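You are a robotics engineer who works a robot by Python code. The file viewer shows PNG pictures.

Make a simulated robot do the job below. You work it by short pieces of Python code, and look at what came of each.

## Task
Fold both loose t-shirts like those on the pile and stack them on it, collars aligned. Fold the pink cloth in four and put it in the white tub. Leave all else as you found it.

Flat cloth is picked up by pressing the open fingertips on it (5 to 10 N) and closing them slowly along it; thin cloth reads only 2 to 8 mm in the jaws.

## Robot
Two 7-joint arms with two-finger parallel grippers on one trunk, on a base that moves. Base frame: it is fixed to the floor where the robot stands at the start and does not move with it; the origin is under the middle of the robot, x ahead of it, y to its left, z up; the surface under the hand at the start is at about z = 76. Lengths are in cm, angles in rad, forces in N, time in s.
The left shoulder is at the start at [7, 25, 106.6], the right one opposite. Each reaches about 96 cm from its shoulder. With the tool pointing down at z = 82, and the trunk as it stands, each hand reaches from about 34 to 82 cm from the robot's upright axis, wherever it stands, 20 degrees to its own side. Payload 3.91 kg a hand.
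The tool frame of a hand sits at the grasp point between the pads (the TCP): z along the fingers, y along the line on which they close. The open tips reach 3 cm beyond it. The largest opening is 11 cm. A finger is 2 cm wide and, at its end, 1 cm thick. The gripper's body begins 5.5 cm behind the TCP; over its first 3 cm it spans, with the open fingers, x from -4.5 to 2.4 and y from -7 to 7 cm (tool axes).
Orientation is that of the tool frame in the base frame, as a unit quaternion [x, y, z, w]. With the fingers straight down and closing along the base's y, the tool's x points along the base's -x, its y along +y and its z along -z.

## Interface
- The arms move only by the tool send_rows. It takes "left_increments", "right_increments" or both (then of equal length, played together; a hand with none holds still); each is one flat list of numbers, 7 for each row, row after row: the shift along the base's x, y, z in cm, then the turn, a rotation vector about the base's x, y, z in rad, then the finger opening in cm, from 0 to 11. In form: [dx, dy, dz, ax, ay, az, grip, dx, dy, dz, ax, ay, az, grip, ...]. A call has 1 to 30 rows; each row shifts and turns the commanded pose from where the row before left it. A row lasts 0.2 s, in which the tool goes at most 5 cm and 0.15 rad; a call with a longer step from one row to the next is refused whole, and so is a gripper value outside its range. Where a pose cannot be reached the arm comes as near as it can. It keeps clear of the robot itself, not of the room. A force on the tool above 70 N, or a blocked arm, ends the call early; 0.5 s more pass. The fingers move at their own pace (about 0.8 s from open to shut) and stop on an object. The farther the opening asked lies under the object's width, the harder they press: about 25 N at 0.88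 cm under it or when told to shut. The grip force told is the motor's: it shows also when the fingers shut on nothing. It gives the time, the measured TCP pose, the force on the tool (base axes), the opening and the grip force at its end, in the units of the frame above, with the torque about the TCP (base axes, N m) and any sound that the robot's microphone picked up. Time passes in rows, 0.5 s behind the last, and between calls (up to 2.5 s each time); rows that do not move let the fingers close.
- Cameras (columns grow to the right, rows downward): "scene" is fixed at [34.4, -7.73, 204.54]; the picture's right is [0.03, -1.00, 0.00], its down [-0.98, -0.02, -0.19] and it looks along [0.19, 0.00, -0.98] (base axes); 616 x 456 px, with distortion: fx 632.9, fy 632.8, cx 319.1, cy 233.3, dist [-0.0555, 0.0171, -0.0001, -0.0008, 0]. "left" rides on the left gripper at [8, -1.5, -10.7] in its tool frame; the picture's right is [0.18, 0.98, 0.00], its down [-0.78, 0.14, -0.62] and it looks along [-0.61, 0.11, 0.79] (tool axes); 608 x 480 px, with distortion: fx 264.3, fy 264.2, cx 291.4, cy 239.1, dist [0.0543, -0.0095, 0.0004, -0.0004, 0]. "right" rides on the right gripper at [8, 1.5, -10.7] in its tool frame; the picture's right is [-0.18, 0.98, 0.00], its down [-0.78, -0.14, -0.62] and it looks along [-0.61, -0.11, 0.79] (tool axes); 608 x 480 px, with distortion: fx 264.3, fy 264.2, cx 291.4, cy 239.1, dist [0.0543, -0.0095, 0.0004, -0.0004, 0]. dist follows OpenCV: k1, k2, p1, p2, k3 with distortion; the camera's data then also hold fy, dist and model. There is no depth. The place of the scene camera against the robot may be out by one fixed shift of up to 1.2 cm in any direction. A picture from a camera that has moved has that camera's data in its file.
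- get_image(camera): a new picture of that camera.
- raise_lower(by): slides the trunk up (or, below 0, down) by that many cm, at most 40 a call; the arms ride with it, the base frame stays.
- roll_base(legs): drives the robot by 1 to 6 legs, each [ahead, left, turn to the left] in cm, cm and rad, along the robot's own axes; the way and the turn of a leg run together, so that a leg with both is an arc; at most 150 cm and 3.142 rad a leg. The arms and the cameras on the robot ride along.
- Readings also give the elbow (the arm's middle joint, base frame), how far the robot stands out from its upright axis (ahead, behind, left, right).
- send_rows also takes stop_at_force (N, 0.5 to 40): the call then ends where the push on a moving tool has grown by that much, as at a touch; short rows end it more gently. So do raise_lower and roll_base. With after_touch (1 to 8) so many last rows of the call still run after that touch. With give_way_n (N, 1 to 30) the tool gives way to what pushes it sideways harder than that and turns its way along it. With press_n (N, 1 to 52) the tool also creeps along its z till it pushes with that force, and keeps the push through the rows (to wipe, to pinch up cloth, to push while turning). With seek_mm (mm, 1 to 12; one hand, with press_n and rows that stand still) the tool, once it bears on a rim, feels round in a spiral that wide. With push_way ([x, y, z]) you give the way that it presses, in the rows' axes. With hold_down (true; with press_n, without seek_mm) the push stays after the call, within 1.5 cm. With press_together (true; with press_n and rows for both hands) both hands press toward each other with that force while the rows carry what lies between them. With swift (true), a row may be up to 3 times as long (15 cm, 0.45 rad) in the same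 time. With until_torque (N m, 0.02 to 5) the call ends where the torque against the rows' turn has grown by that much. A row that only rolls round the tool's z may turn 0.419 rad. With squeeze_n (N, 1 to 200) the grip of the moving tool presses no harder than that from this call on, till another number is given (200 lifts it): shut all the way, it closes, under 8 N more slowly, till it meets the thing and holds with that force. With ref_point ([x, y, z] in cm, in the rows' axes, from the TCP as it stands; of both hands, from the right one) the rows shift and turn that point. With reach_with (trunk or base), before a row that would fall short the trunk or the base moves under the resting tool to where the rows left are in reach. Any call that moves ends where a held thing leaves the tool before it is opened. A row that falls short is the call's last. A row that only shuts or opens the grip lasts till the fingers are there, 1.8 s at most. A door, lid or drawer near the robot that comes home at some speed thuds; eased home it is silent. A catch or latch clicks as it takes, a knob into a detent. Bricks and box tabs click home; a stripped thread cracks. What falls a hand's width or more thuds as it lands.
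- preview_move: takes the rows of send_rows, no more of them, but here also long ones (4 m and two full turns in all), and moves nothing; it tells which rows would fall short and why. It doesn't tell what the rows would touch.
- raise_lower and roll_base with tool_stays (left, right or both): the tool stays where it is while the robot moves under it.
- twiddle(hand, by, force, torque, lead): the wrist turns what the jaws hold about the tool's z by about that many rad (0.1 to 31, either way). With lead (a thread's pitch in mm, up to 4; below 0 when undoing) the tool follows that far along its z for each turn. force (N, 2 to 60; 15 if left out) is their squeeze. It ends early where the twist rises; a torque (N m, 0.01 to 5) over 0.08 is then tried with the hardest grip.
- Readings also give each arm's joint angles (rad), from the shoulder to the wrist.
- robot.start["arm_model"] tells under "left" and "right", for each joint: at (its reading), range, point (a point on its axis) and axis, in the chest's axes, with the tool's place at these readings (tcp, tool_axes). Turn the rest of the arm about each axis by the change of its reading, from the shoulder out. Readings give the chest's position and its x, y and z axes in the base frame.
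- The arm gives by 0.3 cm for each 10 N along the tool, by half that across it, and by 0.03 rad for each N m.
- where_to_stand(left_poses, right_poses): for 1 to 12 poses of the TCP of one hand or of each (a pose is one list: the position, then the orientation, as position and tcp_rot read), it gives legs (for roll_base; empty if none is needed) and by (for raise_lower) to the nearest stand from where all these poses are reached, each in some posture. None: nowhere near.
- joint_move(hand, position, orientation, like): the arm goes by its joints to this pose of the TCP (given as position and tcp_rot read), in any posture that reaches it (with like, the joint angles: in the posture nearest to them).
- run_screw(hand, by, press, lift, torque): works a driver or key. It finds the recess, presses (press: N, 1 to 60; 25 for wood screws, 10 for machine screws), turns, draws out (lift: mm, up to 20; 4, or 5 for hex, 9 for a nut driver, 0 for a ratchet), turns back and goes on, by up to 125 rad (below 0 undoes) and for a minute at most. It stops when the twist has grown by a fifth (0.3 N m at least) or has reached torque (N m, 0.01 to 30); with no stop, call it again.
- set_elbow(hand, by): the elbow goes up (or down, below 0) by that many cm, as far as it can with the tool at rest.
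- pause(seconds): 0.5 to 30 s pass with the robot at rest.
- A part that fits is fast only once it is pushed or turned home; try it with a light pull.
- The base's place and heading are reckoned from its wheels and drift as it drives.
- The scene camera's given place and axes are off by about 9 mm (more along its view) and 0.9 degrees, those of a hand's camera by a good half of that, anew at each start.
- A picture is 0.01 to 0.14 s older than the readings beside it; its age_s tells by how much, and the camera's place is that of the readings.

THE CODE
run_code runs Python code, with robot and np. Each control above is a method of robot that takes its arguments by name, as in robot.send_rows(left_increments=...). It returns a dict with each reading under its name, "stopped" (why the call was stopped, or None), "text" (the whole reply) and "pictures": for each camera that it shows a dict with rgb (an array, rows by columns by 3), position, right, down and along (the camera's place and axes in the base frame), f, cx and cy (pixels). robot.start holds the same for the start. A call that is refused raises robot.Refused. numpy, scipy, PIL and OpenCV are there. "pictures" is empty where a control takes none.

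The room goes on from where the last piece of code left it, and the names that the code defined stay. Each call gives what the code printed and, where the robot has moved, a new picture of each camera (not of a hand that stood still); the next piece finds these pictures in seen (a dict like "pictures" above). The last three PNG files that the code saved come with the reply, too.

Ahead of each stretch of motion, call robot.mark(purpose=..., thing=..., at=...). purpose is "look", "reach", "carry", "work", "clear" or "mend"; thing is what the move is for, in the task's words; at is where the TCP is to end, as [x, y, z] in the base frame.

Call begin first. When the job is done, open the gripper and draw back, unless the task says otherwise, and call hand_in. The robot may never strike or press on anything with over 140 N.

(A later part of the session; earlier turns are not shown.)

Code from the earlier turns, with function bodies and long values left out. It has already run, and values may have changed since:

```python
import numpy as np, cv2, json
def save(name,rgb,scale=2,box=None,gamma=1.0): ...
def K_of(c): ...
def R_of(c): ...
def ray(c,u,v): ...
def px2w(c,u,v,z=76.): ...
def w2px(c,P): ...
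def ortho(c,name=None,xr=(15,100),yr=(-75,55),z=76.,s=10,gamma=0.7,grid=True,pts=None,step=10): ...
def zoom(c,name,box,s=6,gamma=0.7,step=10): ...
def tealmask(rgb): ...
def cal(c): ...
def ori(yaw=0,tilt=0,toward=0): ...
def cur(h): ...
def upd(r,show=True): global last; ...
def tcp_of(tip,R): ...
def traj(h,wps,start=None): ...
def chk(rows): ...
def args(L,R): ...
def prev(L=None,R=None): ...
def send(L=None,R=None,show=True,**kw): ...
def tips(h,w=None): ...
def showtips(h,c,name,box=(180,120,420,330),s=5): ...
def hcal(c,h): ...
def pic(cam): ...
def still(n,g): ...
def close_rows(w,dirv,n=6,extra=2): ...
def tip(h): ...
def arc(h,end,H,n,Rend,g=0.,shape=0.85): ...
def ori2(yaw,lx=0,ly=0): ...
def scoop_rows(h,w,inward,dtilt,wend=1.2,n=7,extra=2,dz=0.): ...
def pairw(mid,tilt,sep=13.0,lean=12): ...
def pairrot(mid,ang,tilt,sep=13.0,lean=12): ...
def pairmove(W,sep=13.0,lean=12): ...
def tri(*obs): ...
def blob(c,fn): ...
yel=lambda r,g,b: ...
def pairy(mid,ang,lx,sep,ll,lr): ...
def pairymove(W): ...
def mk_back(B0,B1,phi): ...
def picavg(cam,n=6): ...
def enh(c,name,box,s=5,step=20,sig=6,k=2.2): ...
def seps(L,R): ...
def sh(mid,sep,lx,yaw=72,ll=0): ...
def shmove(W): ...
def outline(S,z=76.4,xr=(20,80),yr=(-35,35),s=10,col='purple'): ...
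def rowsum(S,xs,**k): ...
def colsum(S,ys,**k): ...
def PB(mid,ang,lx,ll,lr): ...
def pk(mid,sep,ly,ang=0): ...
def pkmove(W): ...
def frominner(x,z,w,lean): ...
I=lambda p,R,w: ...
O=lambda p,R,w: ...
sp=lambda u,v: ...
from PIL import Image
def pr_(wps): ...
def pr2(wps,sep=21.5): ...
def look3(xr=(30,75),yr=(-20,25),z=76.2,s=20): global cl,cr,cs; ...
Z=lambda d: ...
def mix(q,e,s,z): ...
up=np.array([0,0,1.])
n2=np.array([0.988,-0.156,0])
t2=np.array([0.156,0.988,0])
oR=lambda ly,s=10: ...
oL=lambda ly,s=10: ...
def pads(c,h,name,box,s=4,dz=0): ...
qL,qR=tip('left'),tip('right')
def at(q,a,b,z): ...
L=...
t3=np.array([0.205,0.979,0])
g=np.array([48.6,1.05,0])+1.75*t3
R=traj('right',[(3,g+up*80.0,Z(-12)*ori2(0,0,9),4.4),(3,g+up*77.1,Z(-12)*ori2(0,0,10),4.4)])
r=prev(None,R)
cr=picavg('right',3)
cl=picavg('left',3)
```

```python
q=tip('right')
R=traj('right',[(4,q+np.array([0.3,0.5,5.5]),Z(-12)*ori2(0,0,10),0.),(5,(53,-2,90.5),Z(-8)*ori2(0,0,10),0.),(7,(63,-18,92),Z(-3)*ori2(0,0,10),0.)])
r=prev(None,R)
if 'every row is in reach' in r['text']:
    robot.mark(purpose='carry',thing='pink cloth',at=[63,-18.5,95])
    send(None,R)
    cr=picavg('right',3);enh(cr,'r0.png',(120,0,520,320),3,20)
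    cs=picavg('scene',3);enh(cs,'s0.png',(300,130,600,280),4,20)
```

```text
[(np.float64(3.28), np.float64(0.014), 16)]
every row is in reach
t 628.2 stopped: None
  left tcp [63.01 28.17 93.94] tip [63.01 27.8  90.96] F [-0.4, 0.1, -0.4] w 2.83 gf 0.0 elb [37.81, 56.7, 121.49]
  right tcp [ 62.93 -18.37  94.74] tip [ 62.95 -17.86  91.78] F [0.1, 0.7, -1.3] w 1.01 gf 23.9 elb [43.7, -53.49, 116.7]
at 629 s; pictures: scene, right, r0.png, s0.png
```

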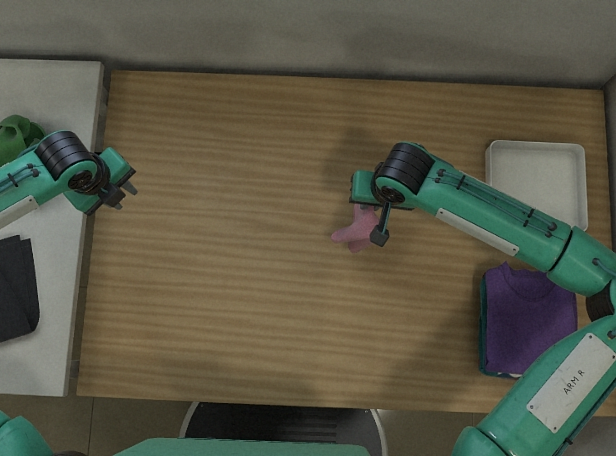

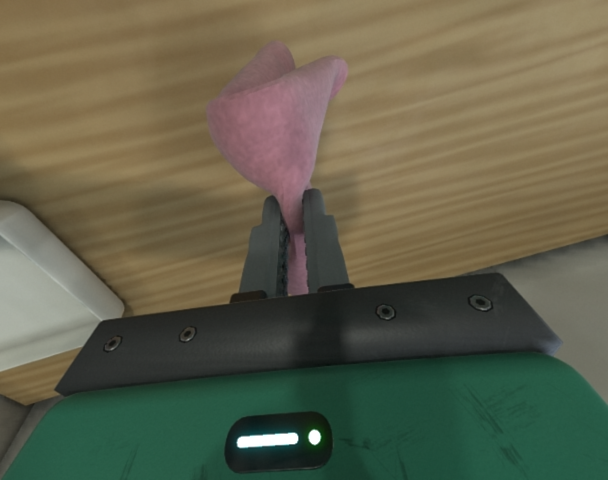

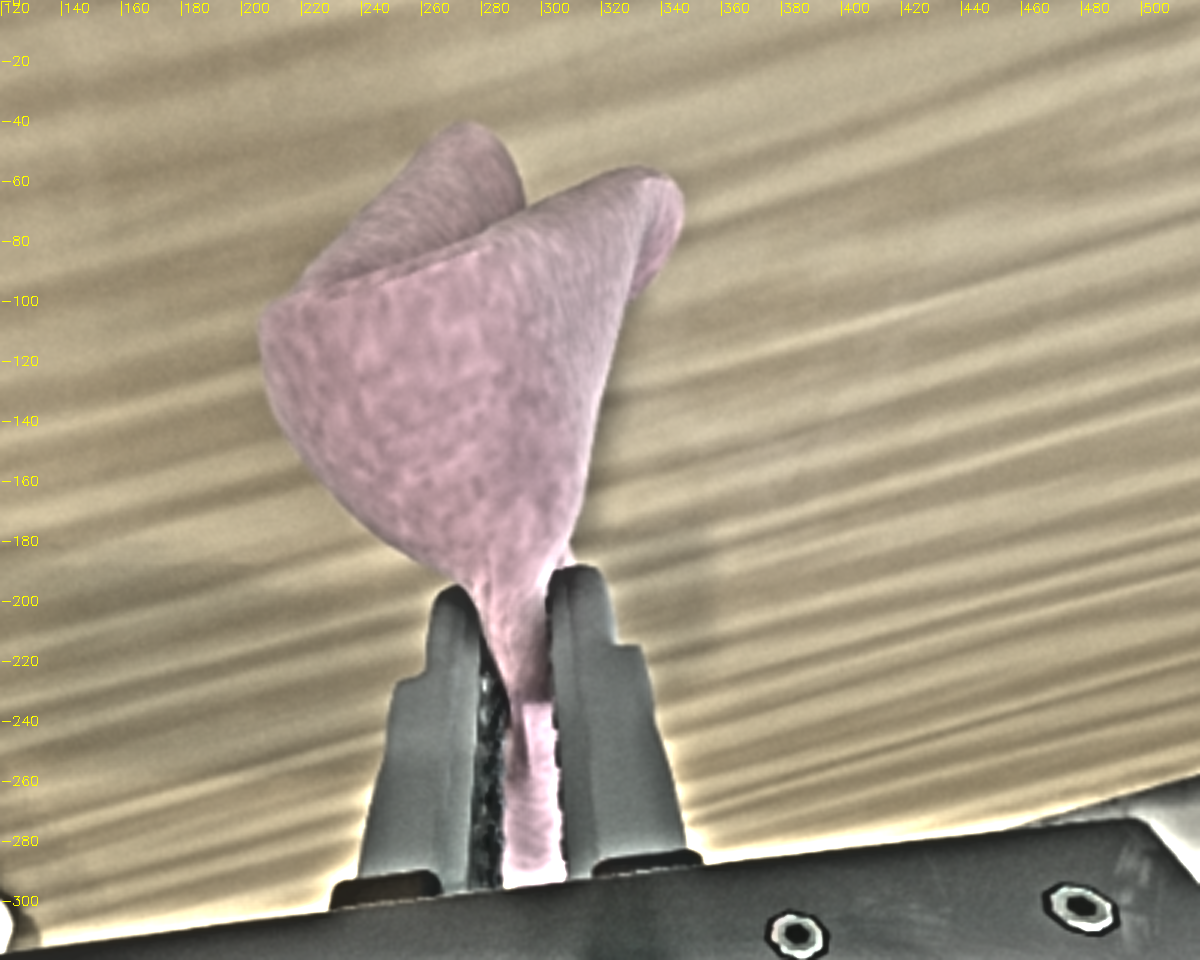

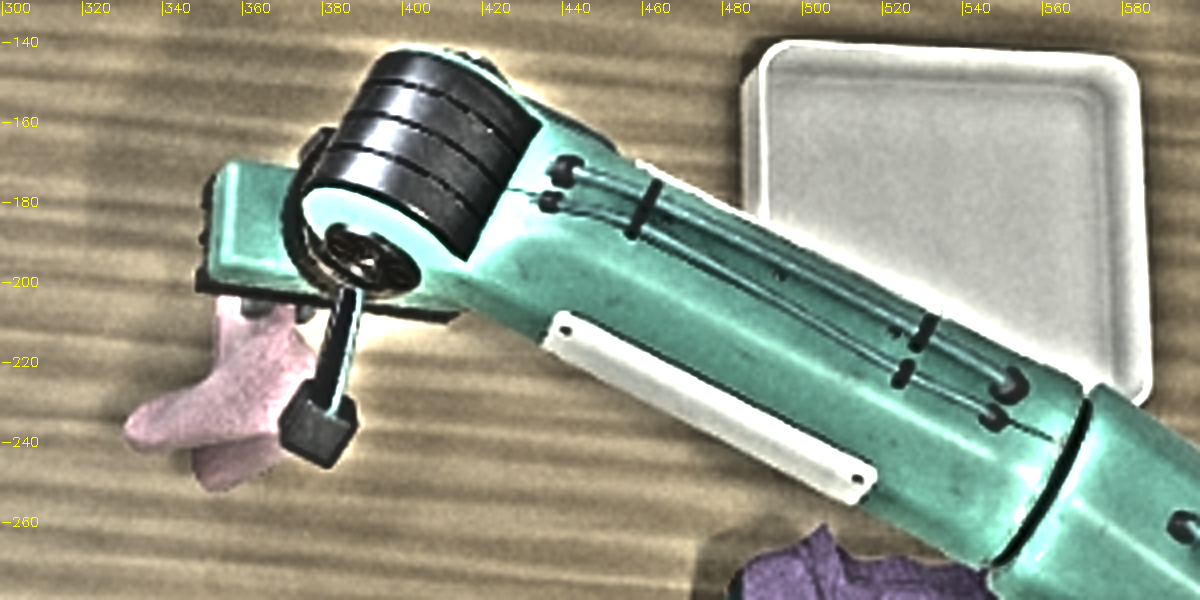

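```python
cl=picavg('left',3)
print(w2px(cl,np.array([63,-18,85.])),w2px(cl,np.array([63,-18,77.])))
Image.fromarray(cl['rgb'].astype('uint8')).resize((1216,960)).save('l.png')
ortho(cs,'s0.png',(50,90),(-72,-32),z=81.3,s=22,step=5)
ortho(cr,'r0.png',(50,90),(-72,-32),z=81.3,s=22,step=5)
print(tri((cs,331,238),(cr,345,70)), tri((cs,353,251),(cr,276,41)))
```

```text
[[429.13916774 354.92209457]] [[410.747058  314.0322809]]
(array([ 58.3, -11.2,  82.9]), [0.01, 0.01]) (array([ 55.7, -15.7,  83.4]), [0.23, 0.23])
at 629 s; pictures: l.png, s0.png, r0.png
```

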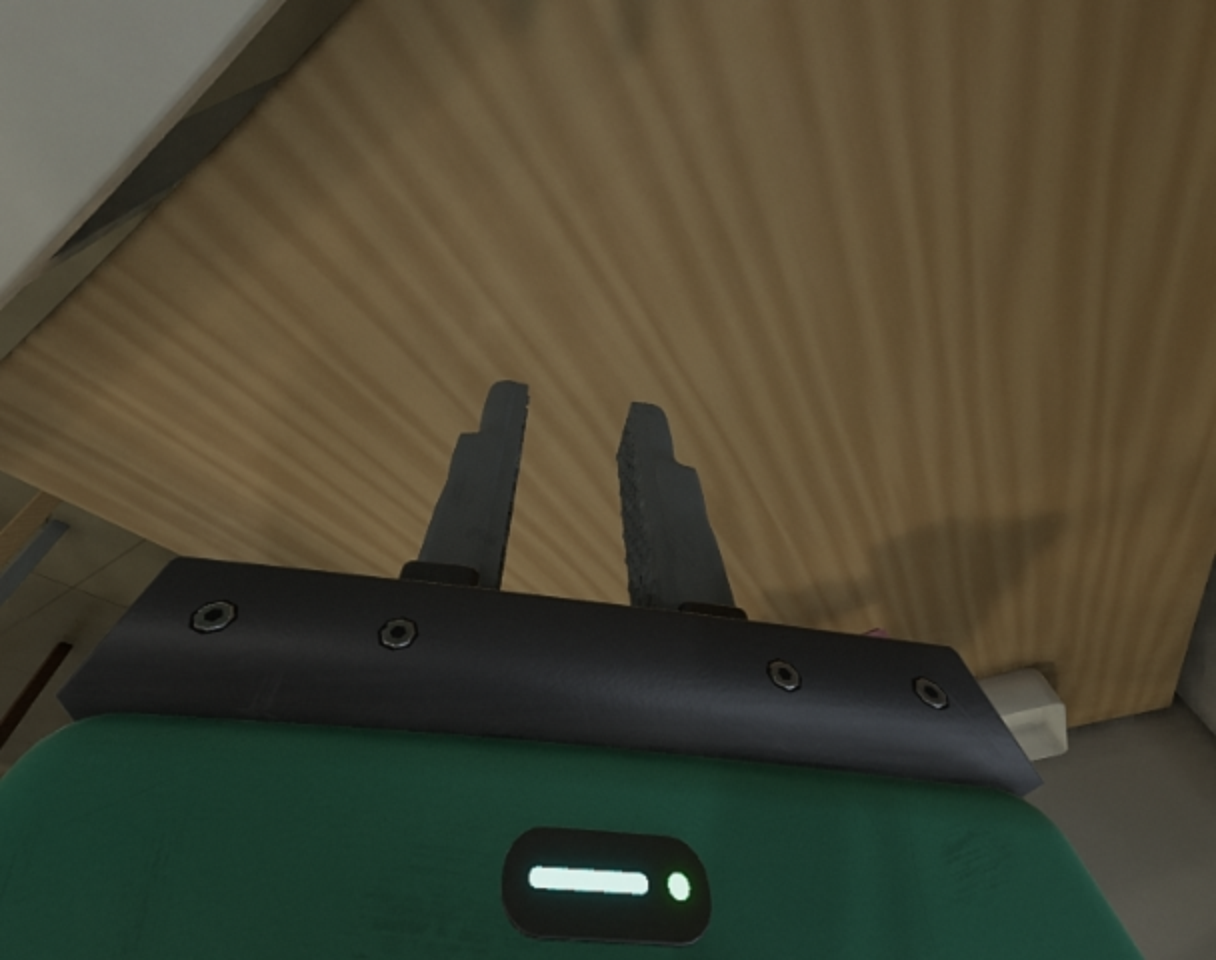

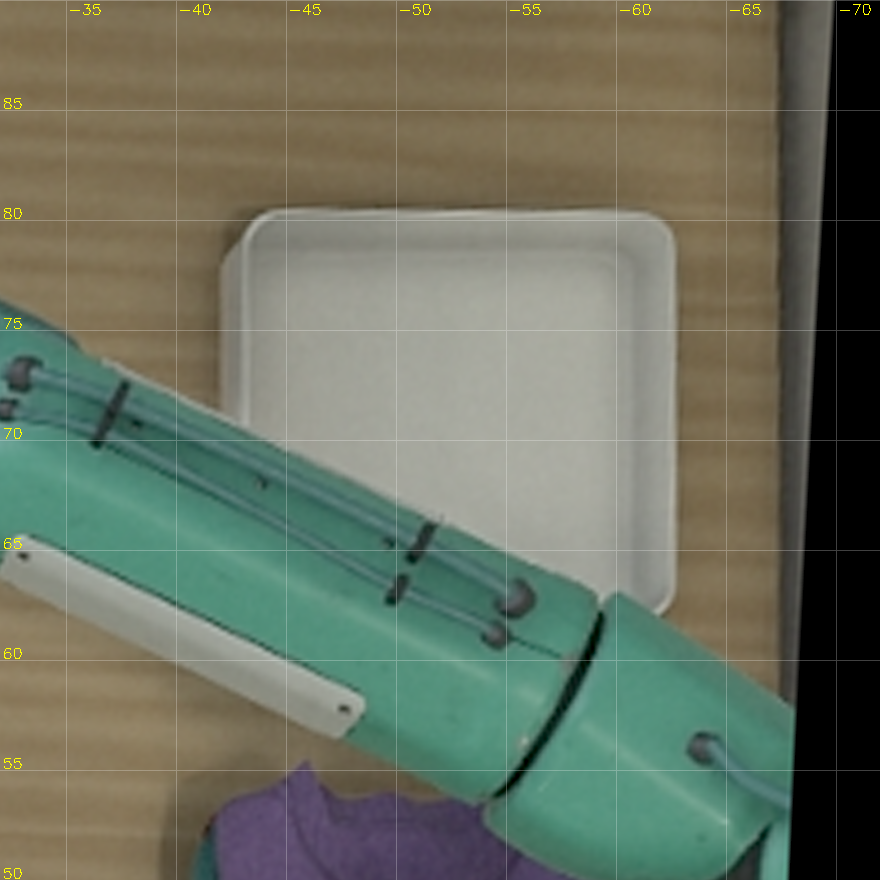

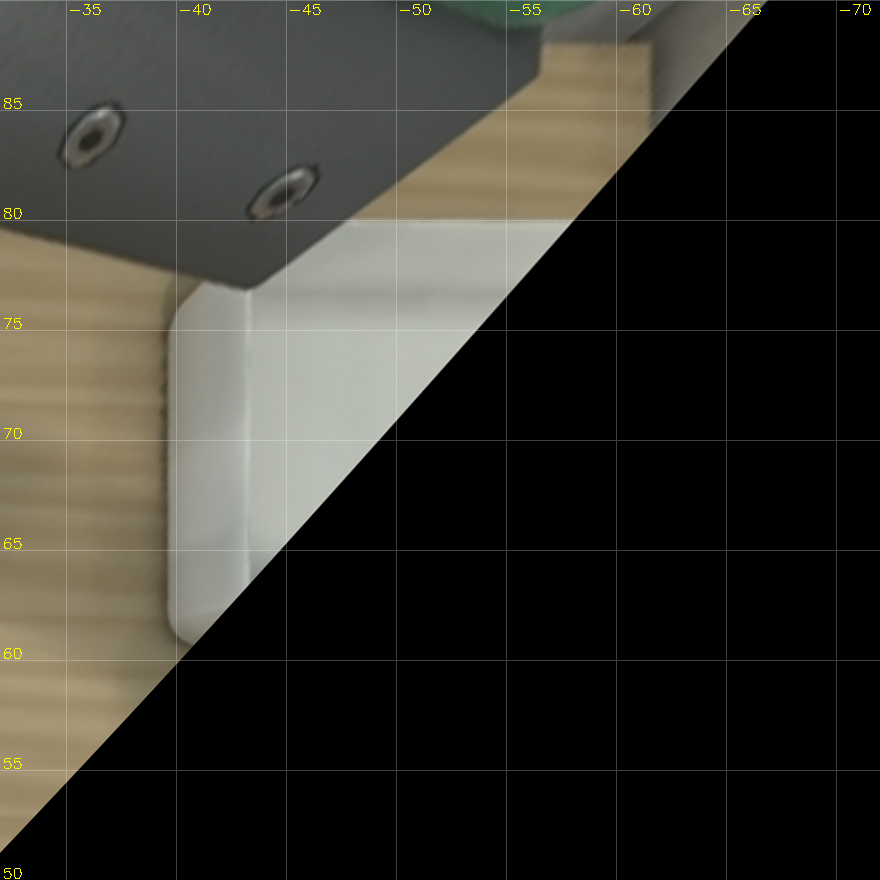

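```python
d=ray(cl,438,316);o=np.array(cl['position'])
for y in(-13,-16,-19): print(o+d*(y-o[1])/d[1])
R=traj('right',[(4,(70.3,-20,91.8),Z(0)*ori2(0,0,12),0.),(4,(71.3,-27,88),ori2(0,0,18),0.),(5,(71.3,-37,83.3),ori2(0,0,22),0.)])
r=prev(None,R)
if 'every row is in reach' in r['text']:
    send(None,R)
    cr=picavg('right',3);cs=picavg('scene',3);cl=picavg('left',3)
    enh(cr,'r0.png',(120,0,560,320),2,20)
    ortho(cs,'s0.png',(55,90),(-60,-15),z=77,s=22,step=5)
    enh(cl,'l0.png',(400,260,560,380),6,20)
```

```text
[ 67.36998358 -13.          81.24386404]
[ 67.34188726 -16.          79.8853941 ]
[ 67.31379094 -19.          78.52692417]
[(np.float64(2.56), np.float64(0.026), 13)]
every row is in reach
t 632.1 stopped: None
  left tcp [63.   28.1  93.96] tip [63.   27.73 90.98] F [-0.2, 0.3, -0.8] w 2.83 gf 0.2 elb [37.68, 56.71, 121.4]
  right tcp [ 71.36 -38.19  86.01] tip [ 71.37 -37.08  83.22] F [0.3, 1.1, -1.1] w 1.01 gf 23.8 elb [37.19, -58.39, 112.0]
at 632 s; pictures: scene, right, r0.png, s0.png, l0.png
```

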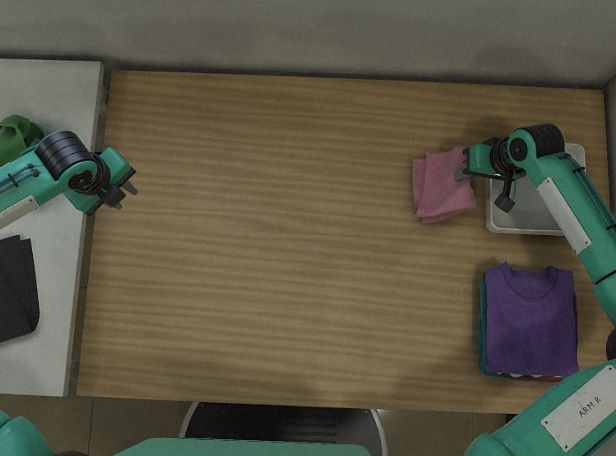

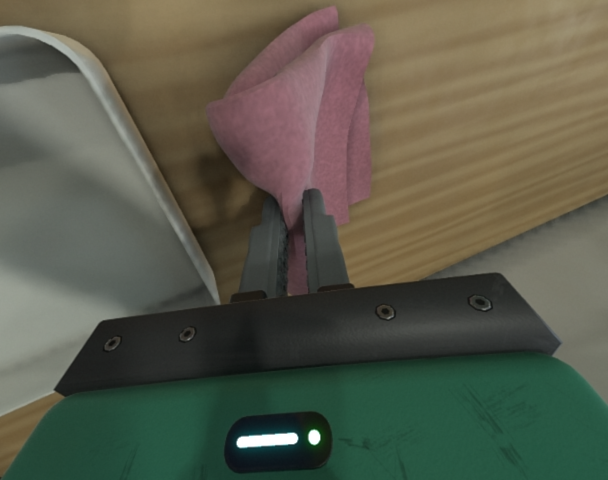

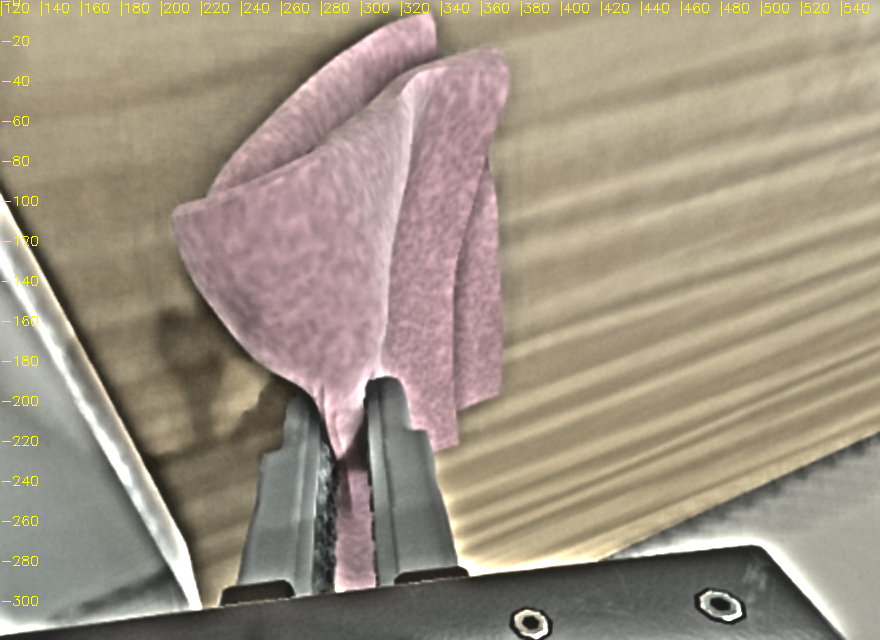

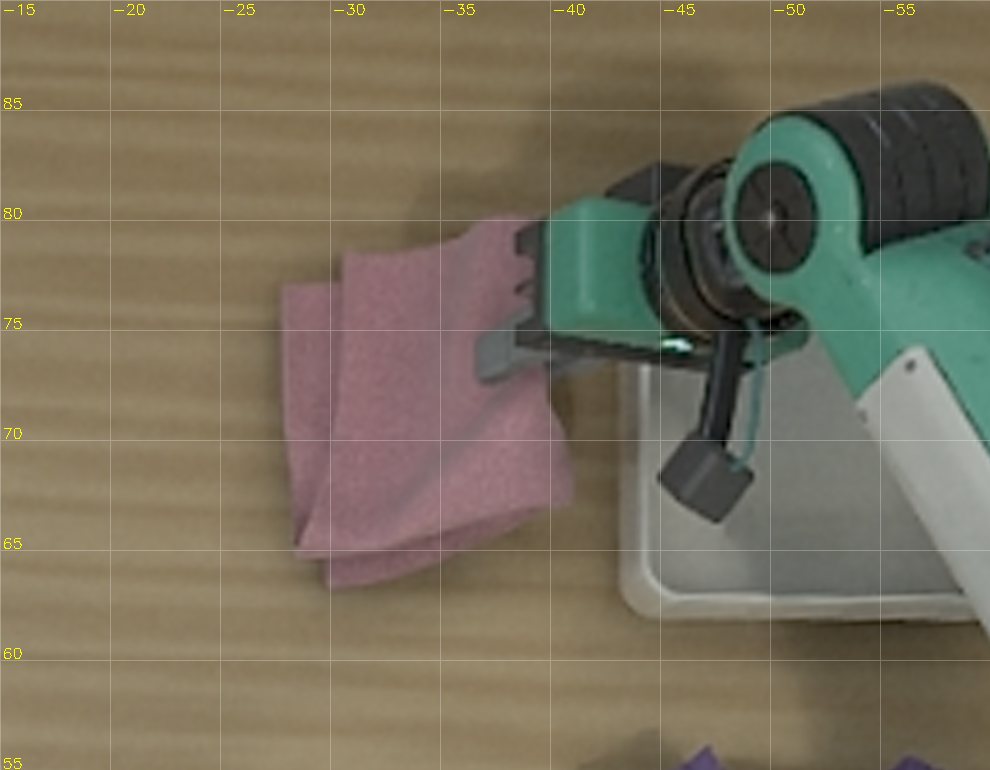

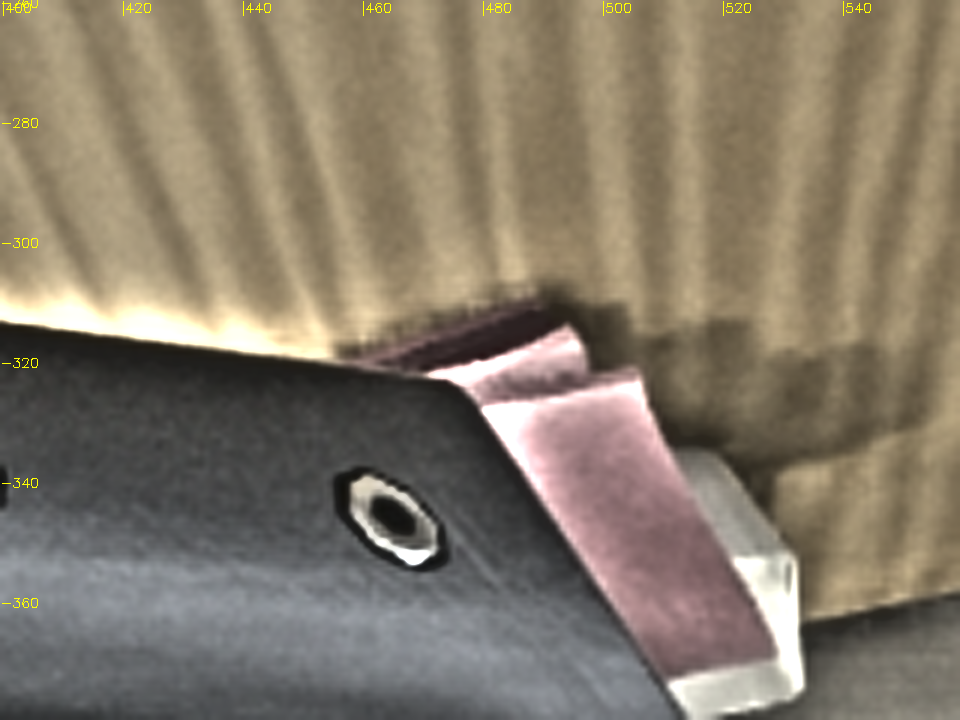

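```python
R=traj('right',[(4,(71.5,-41.5,87.3),Z(-1)*ori2(0,0,22),0.),(4,(71.6,-48,87.0),Z(-2)*ori2(0,0,19),0.),(4,(71.6,-54.3,83.5),Z(-3)*ori2(0,0,14),0.),(5,(71.6,-57.6,78.9),Z(-3)*ori2(0,0,10),0.)])
r=prev(None,R)
if 'every row is in reach' in r['text']:
    robot.mark(purpose='carry',thing='pink cloth',at=[71.6,-58.1,81.9])
    send(None,R)
    cr=picavg('right',3);cs=picavg('scene',3)
    Image.fromarray(cr['rgb'].astype('uint8')).resize((1216,960)).save('r0.png')
    ortho(cs,'s0.png',(55,90),(-72,-35),z=77,s=24,step=5)
    ortho(cr,'r1.png',(55,90),(-72,-35),z=77,s=24,step=5)
```

```text
[(np.float64(1.93), np.float64(0.022), 17)]
every row is in reach
t 636.5 stopped: None
  left tcp [63.   28.08 93.96] tip [63.   27.71 90.98] F [-0.3, 0.4, -0.9] w 2.83 gf 0.1 elb [37.81, 56.73, 121.4]
  right tcp [ 71.56 -58.16  81.87] tip [ 71.59 -57.62  78.92] F [0.2, 1.0, -0.4] w 1.01 gf 23.2 elb [35.59, -59.4, 111.69]
at 637 s; pictures: scene, right, r0.png, s0.png, r1.png
```

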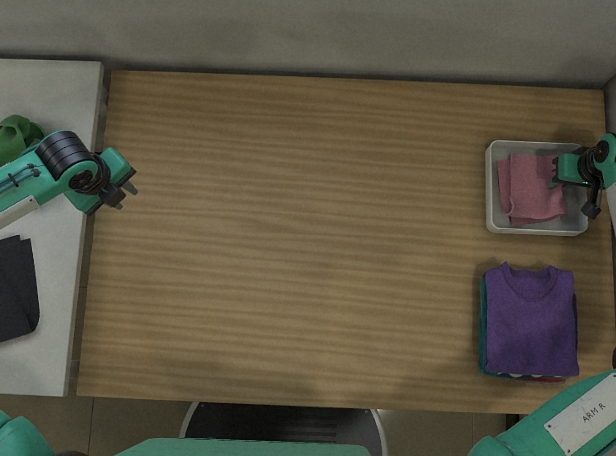

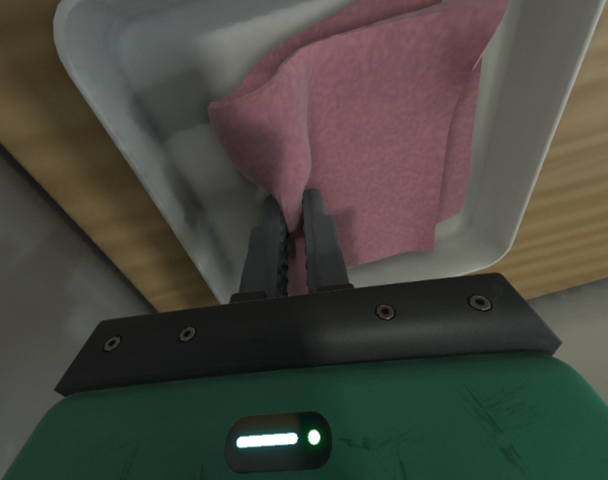

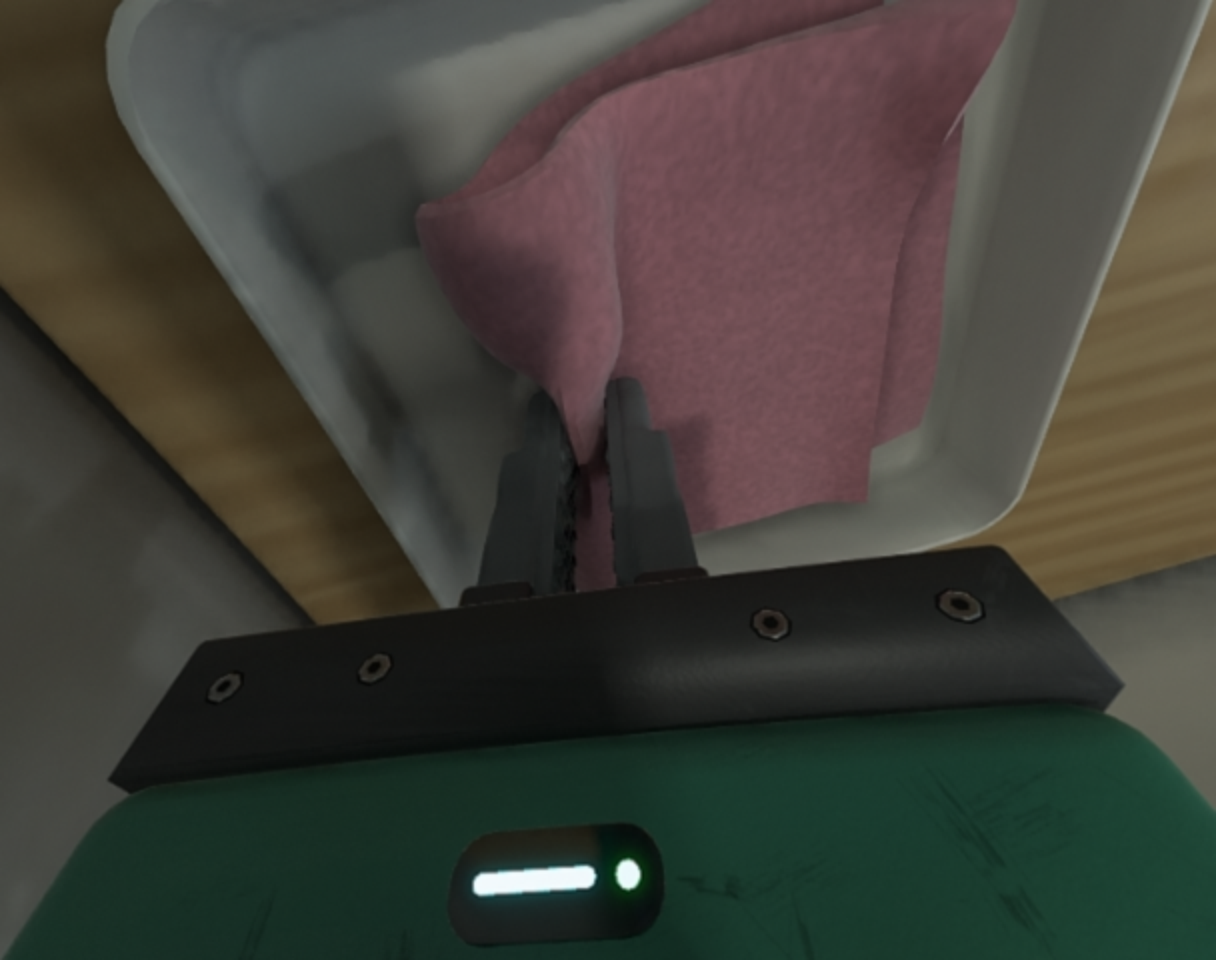

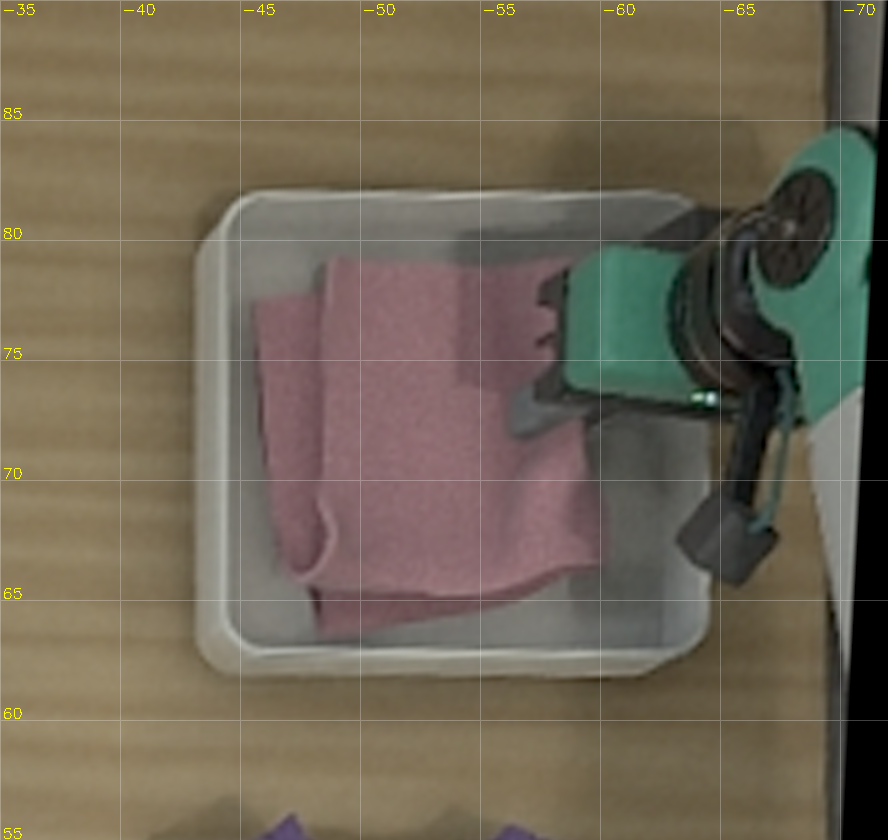

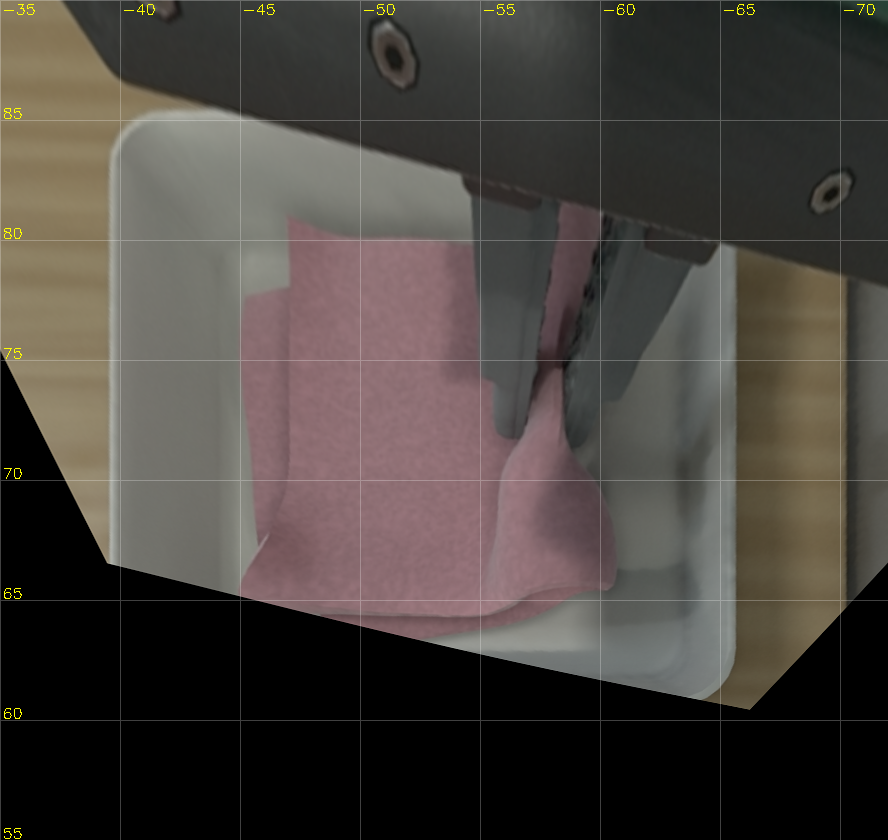

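```python
R=traj('right',[(2,(71.6,-57.6,77.9),Z(-3)*ori2(0,0,9),0.),(1,(71.6,-57.6,77.9),None,1.3),(3,(71.6,-58.1,77.9),Z(-3)*ori2(0,0,7),3.4),(1,(71.6,-58.1,77.9),None,3.4),(4,(71.6,-58.2,83),Z(-3)*ori2(0,0,5),3.6),(4,(71.0,-55.5,89),Z(-3)*ori2(0,0,0),4.0)])
r=prev(None,R)
if 'every row is in reach' in r['text']:
    robot.mark(purpose='clear',thing='pink cloth',at=[71,-55.5,92])
    send(None,R)
    cr=picavg('right',3);cs=picavg('scene',3)
    enh(cr,'r0.png',(170,0,530,260),3,20)
    ortho(cs,'s0.png',(55,90),(-72,-35),z=77.5,s=24,step=5)
    ortho(cr,'r1.png',(55,90),(-72,-35),z=77.5,s=24,step=5)
```

```text
[(np.float64(1.92), np.float64(0.022), 15)]
every row is in reach
t 640.1 stopped: None
  left tcp [63.02 28.08 93.95] tip [63.02 27.71 90.97] F [-0.2, 0.3, -0.9] w 2.83 gf 0.1 elb [37.7, 56.71, 121.41]
  right tcp [ 71.02 -55.42  91.99] tip [ 71.   -55.43  88.99] F [0.3, 1.0, -0.8] w 4.01 gf 0.1 elb [34.4, -60.68, 116.62]
at 640 s; pictures: scene, right, r0.png, s0.png, r1.png
```

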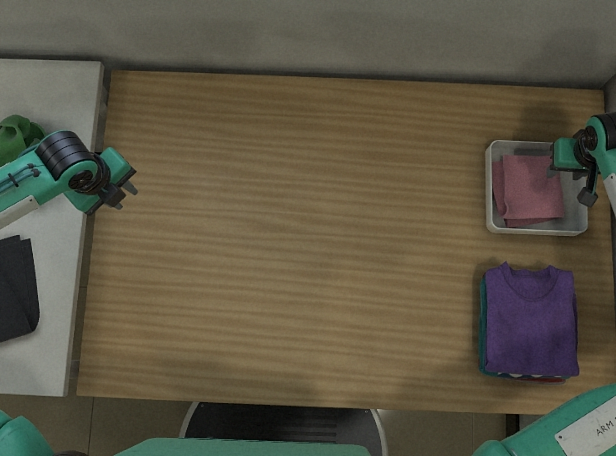

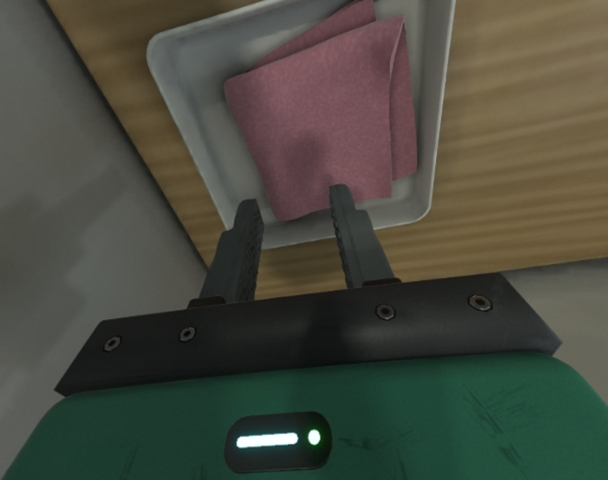

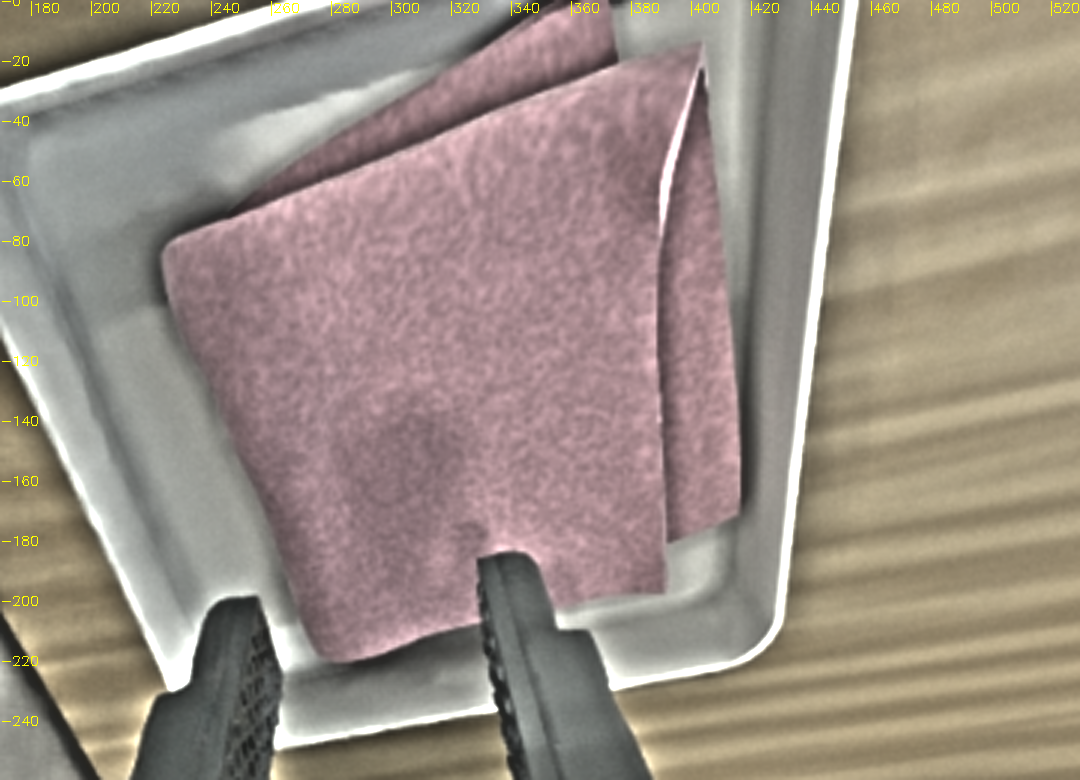

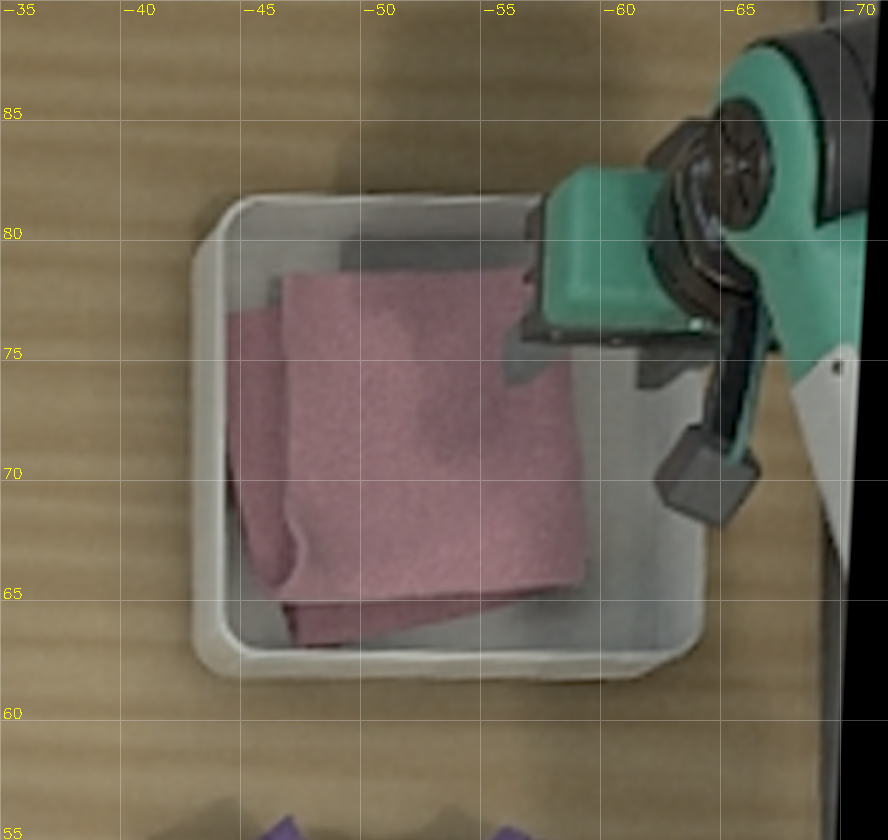

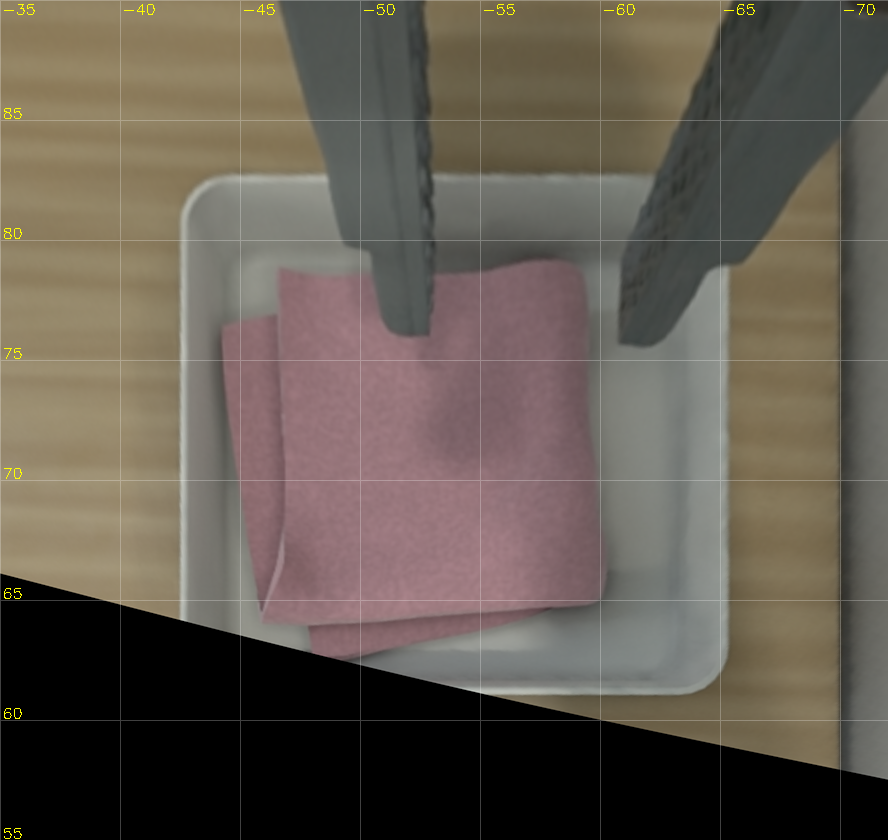

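```python
R=traj('right',[(5,(71.5,-40,92),Z(-3)*ori2(0,3,0),6.0),(8,(60,-17,97),ori2(0,3,0),8.0)])
r=prev(None,R)
if 'every row is in reach' in r['text']:
    robot.mark(purpose='clear',thing='pink cloth',at=[60,-17,100])
    send(None,R)
    cs=picavg('scene',5)
    Image.fromarray(cs['rgb'].astype('uint8')).resize((1232,912),Image.LANCZOS).save('s1.png')
    Image.fromarray(robot.start['pictures']['scene']['rgb'].astype('uint8')).resize((1232,912),Image.LANCZOS).save('s_start.png')
    zoom(cs,'s2.png',(460,120,616,400),4,0.8,20)
```

```text
[(np.float64(3.66), np.float64(0.012), 13)]
every row is in reach
t 643.3 stopped: None
  left tcp [63.02 28.15 93.93] tip [63.02 27.78 90.95] F [-0.2, 0.3, -0.7] w 2.83 gf 0.0 elb [37.8, 56.68, 121.41]
  right tcp [ 59.88 -17.03 100.06] tip [ 60.06 -17.03  97.07] F [0.3, 1.0, -0.6] w 8.02 gf 0.1 elb [45.29, -51.8, 119.09]
at 643 s; pictures: scene, right, s1.png, s_start.png, s2.png
```

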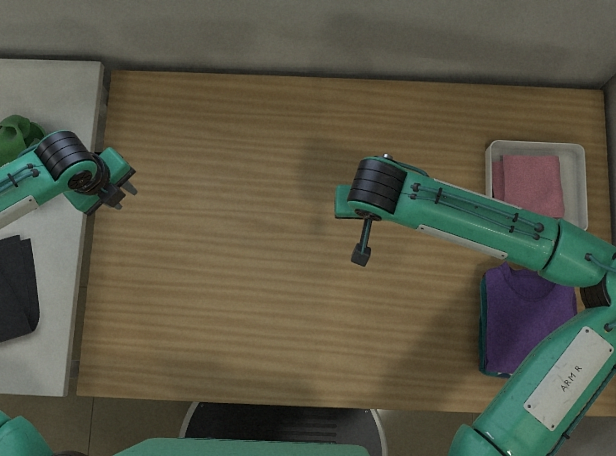

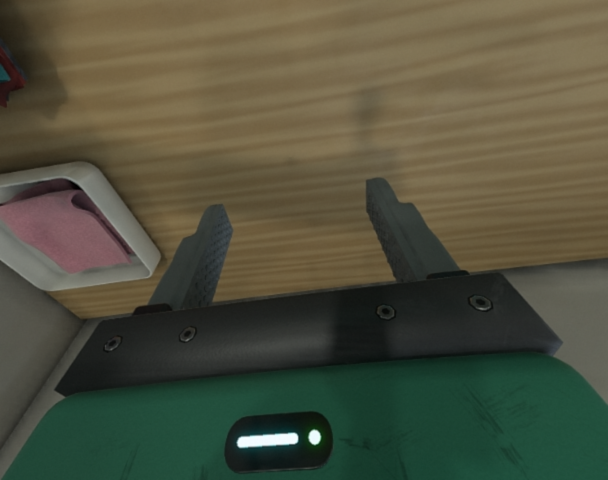

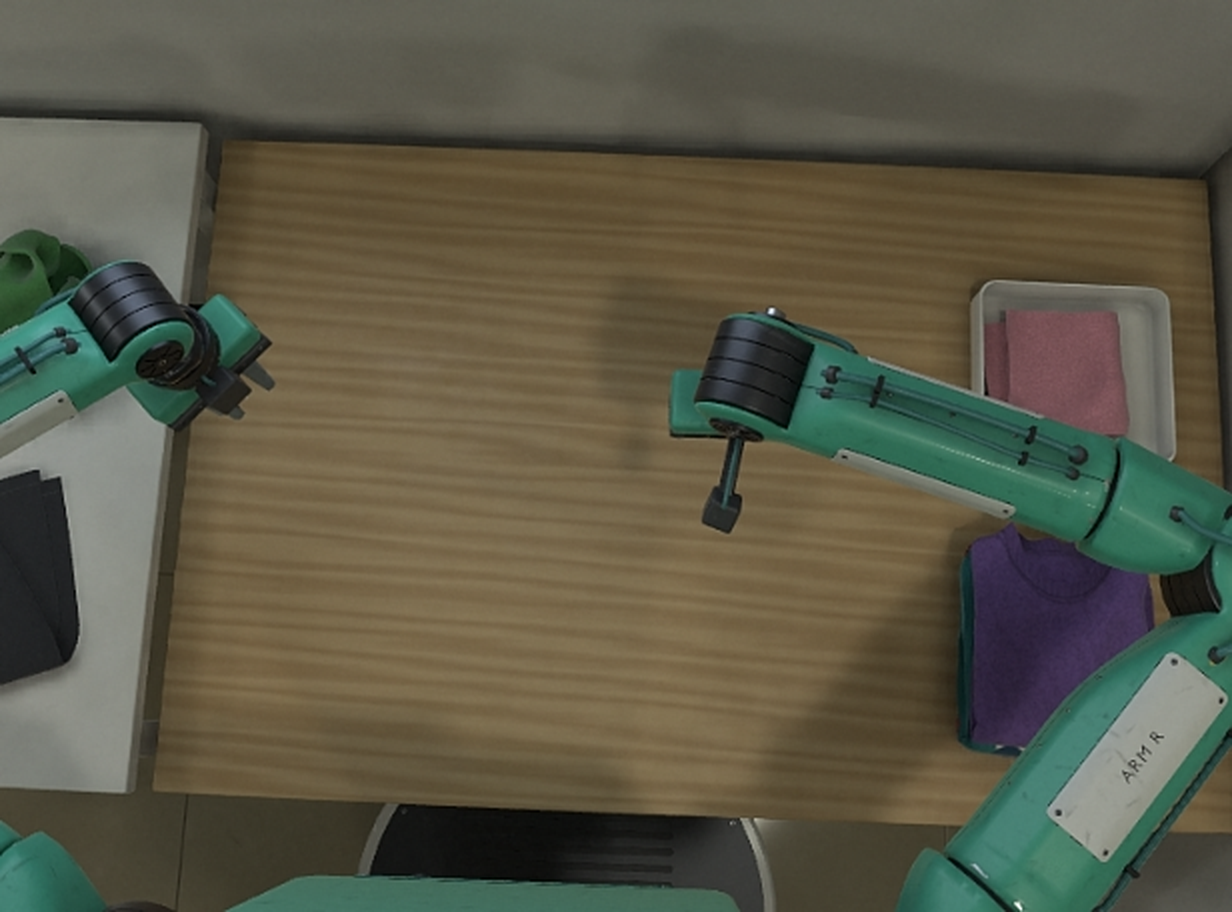

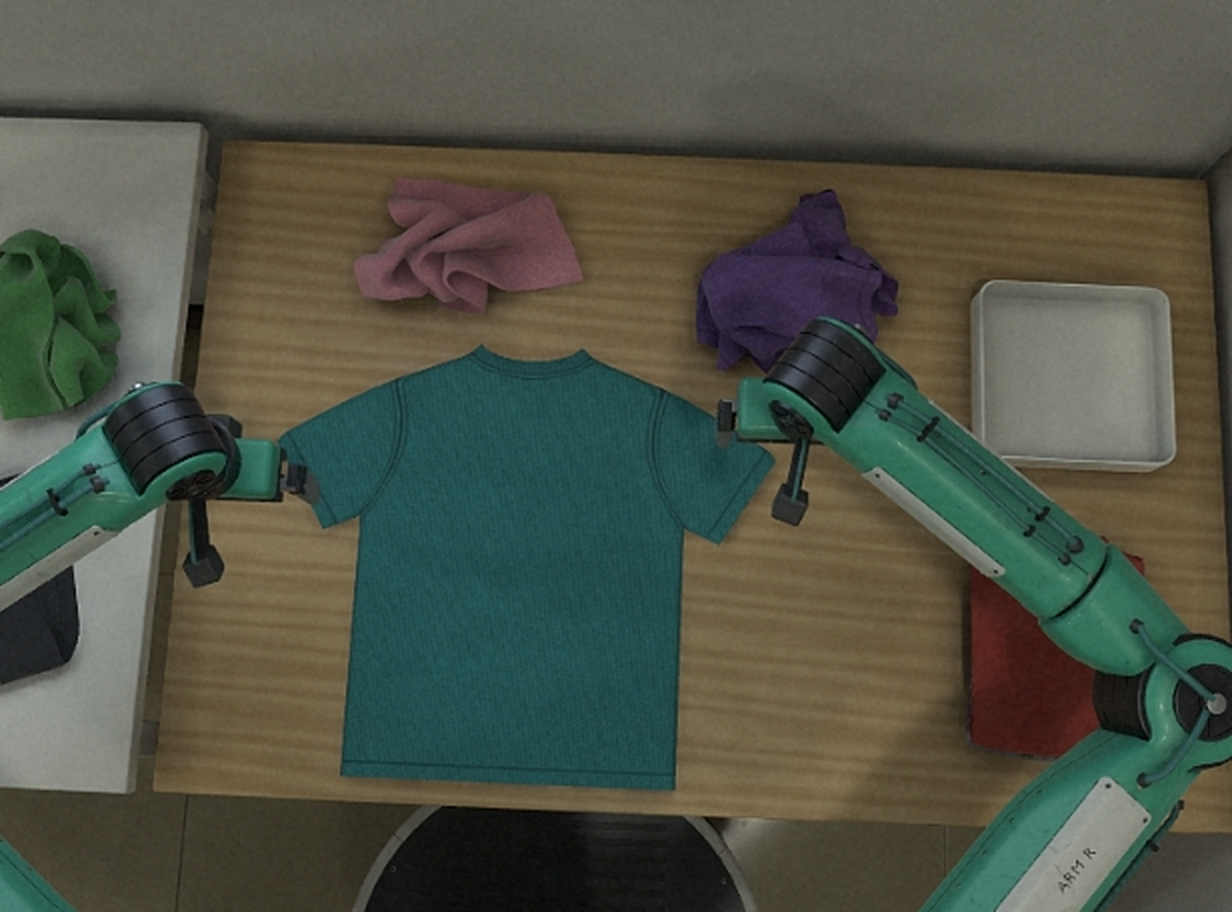

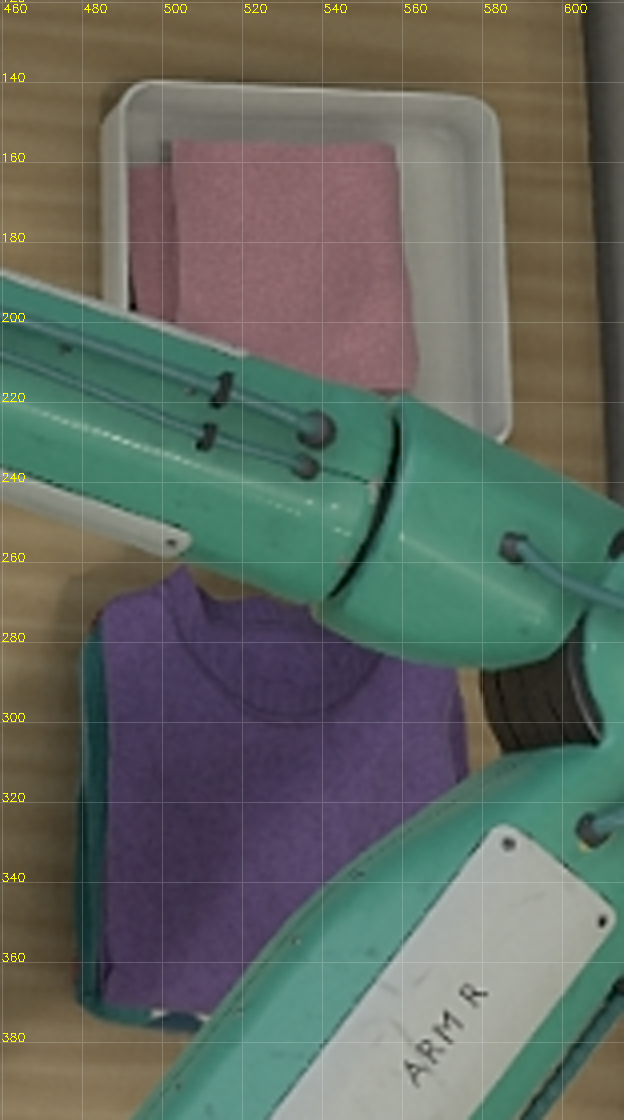

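Request:
hand_in()

```text
Handed in.
```

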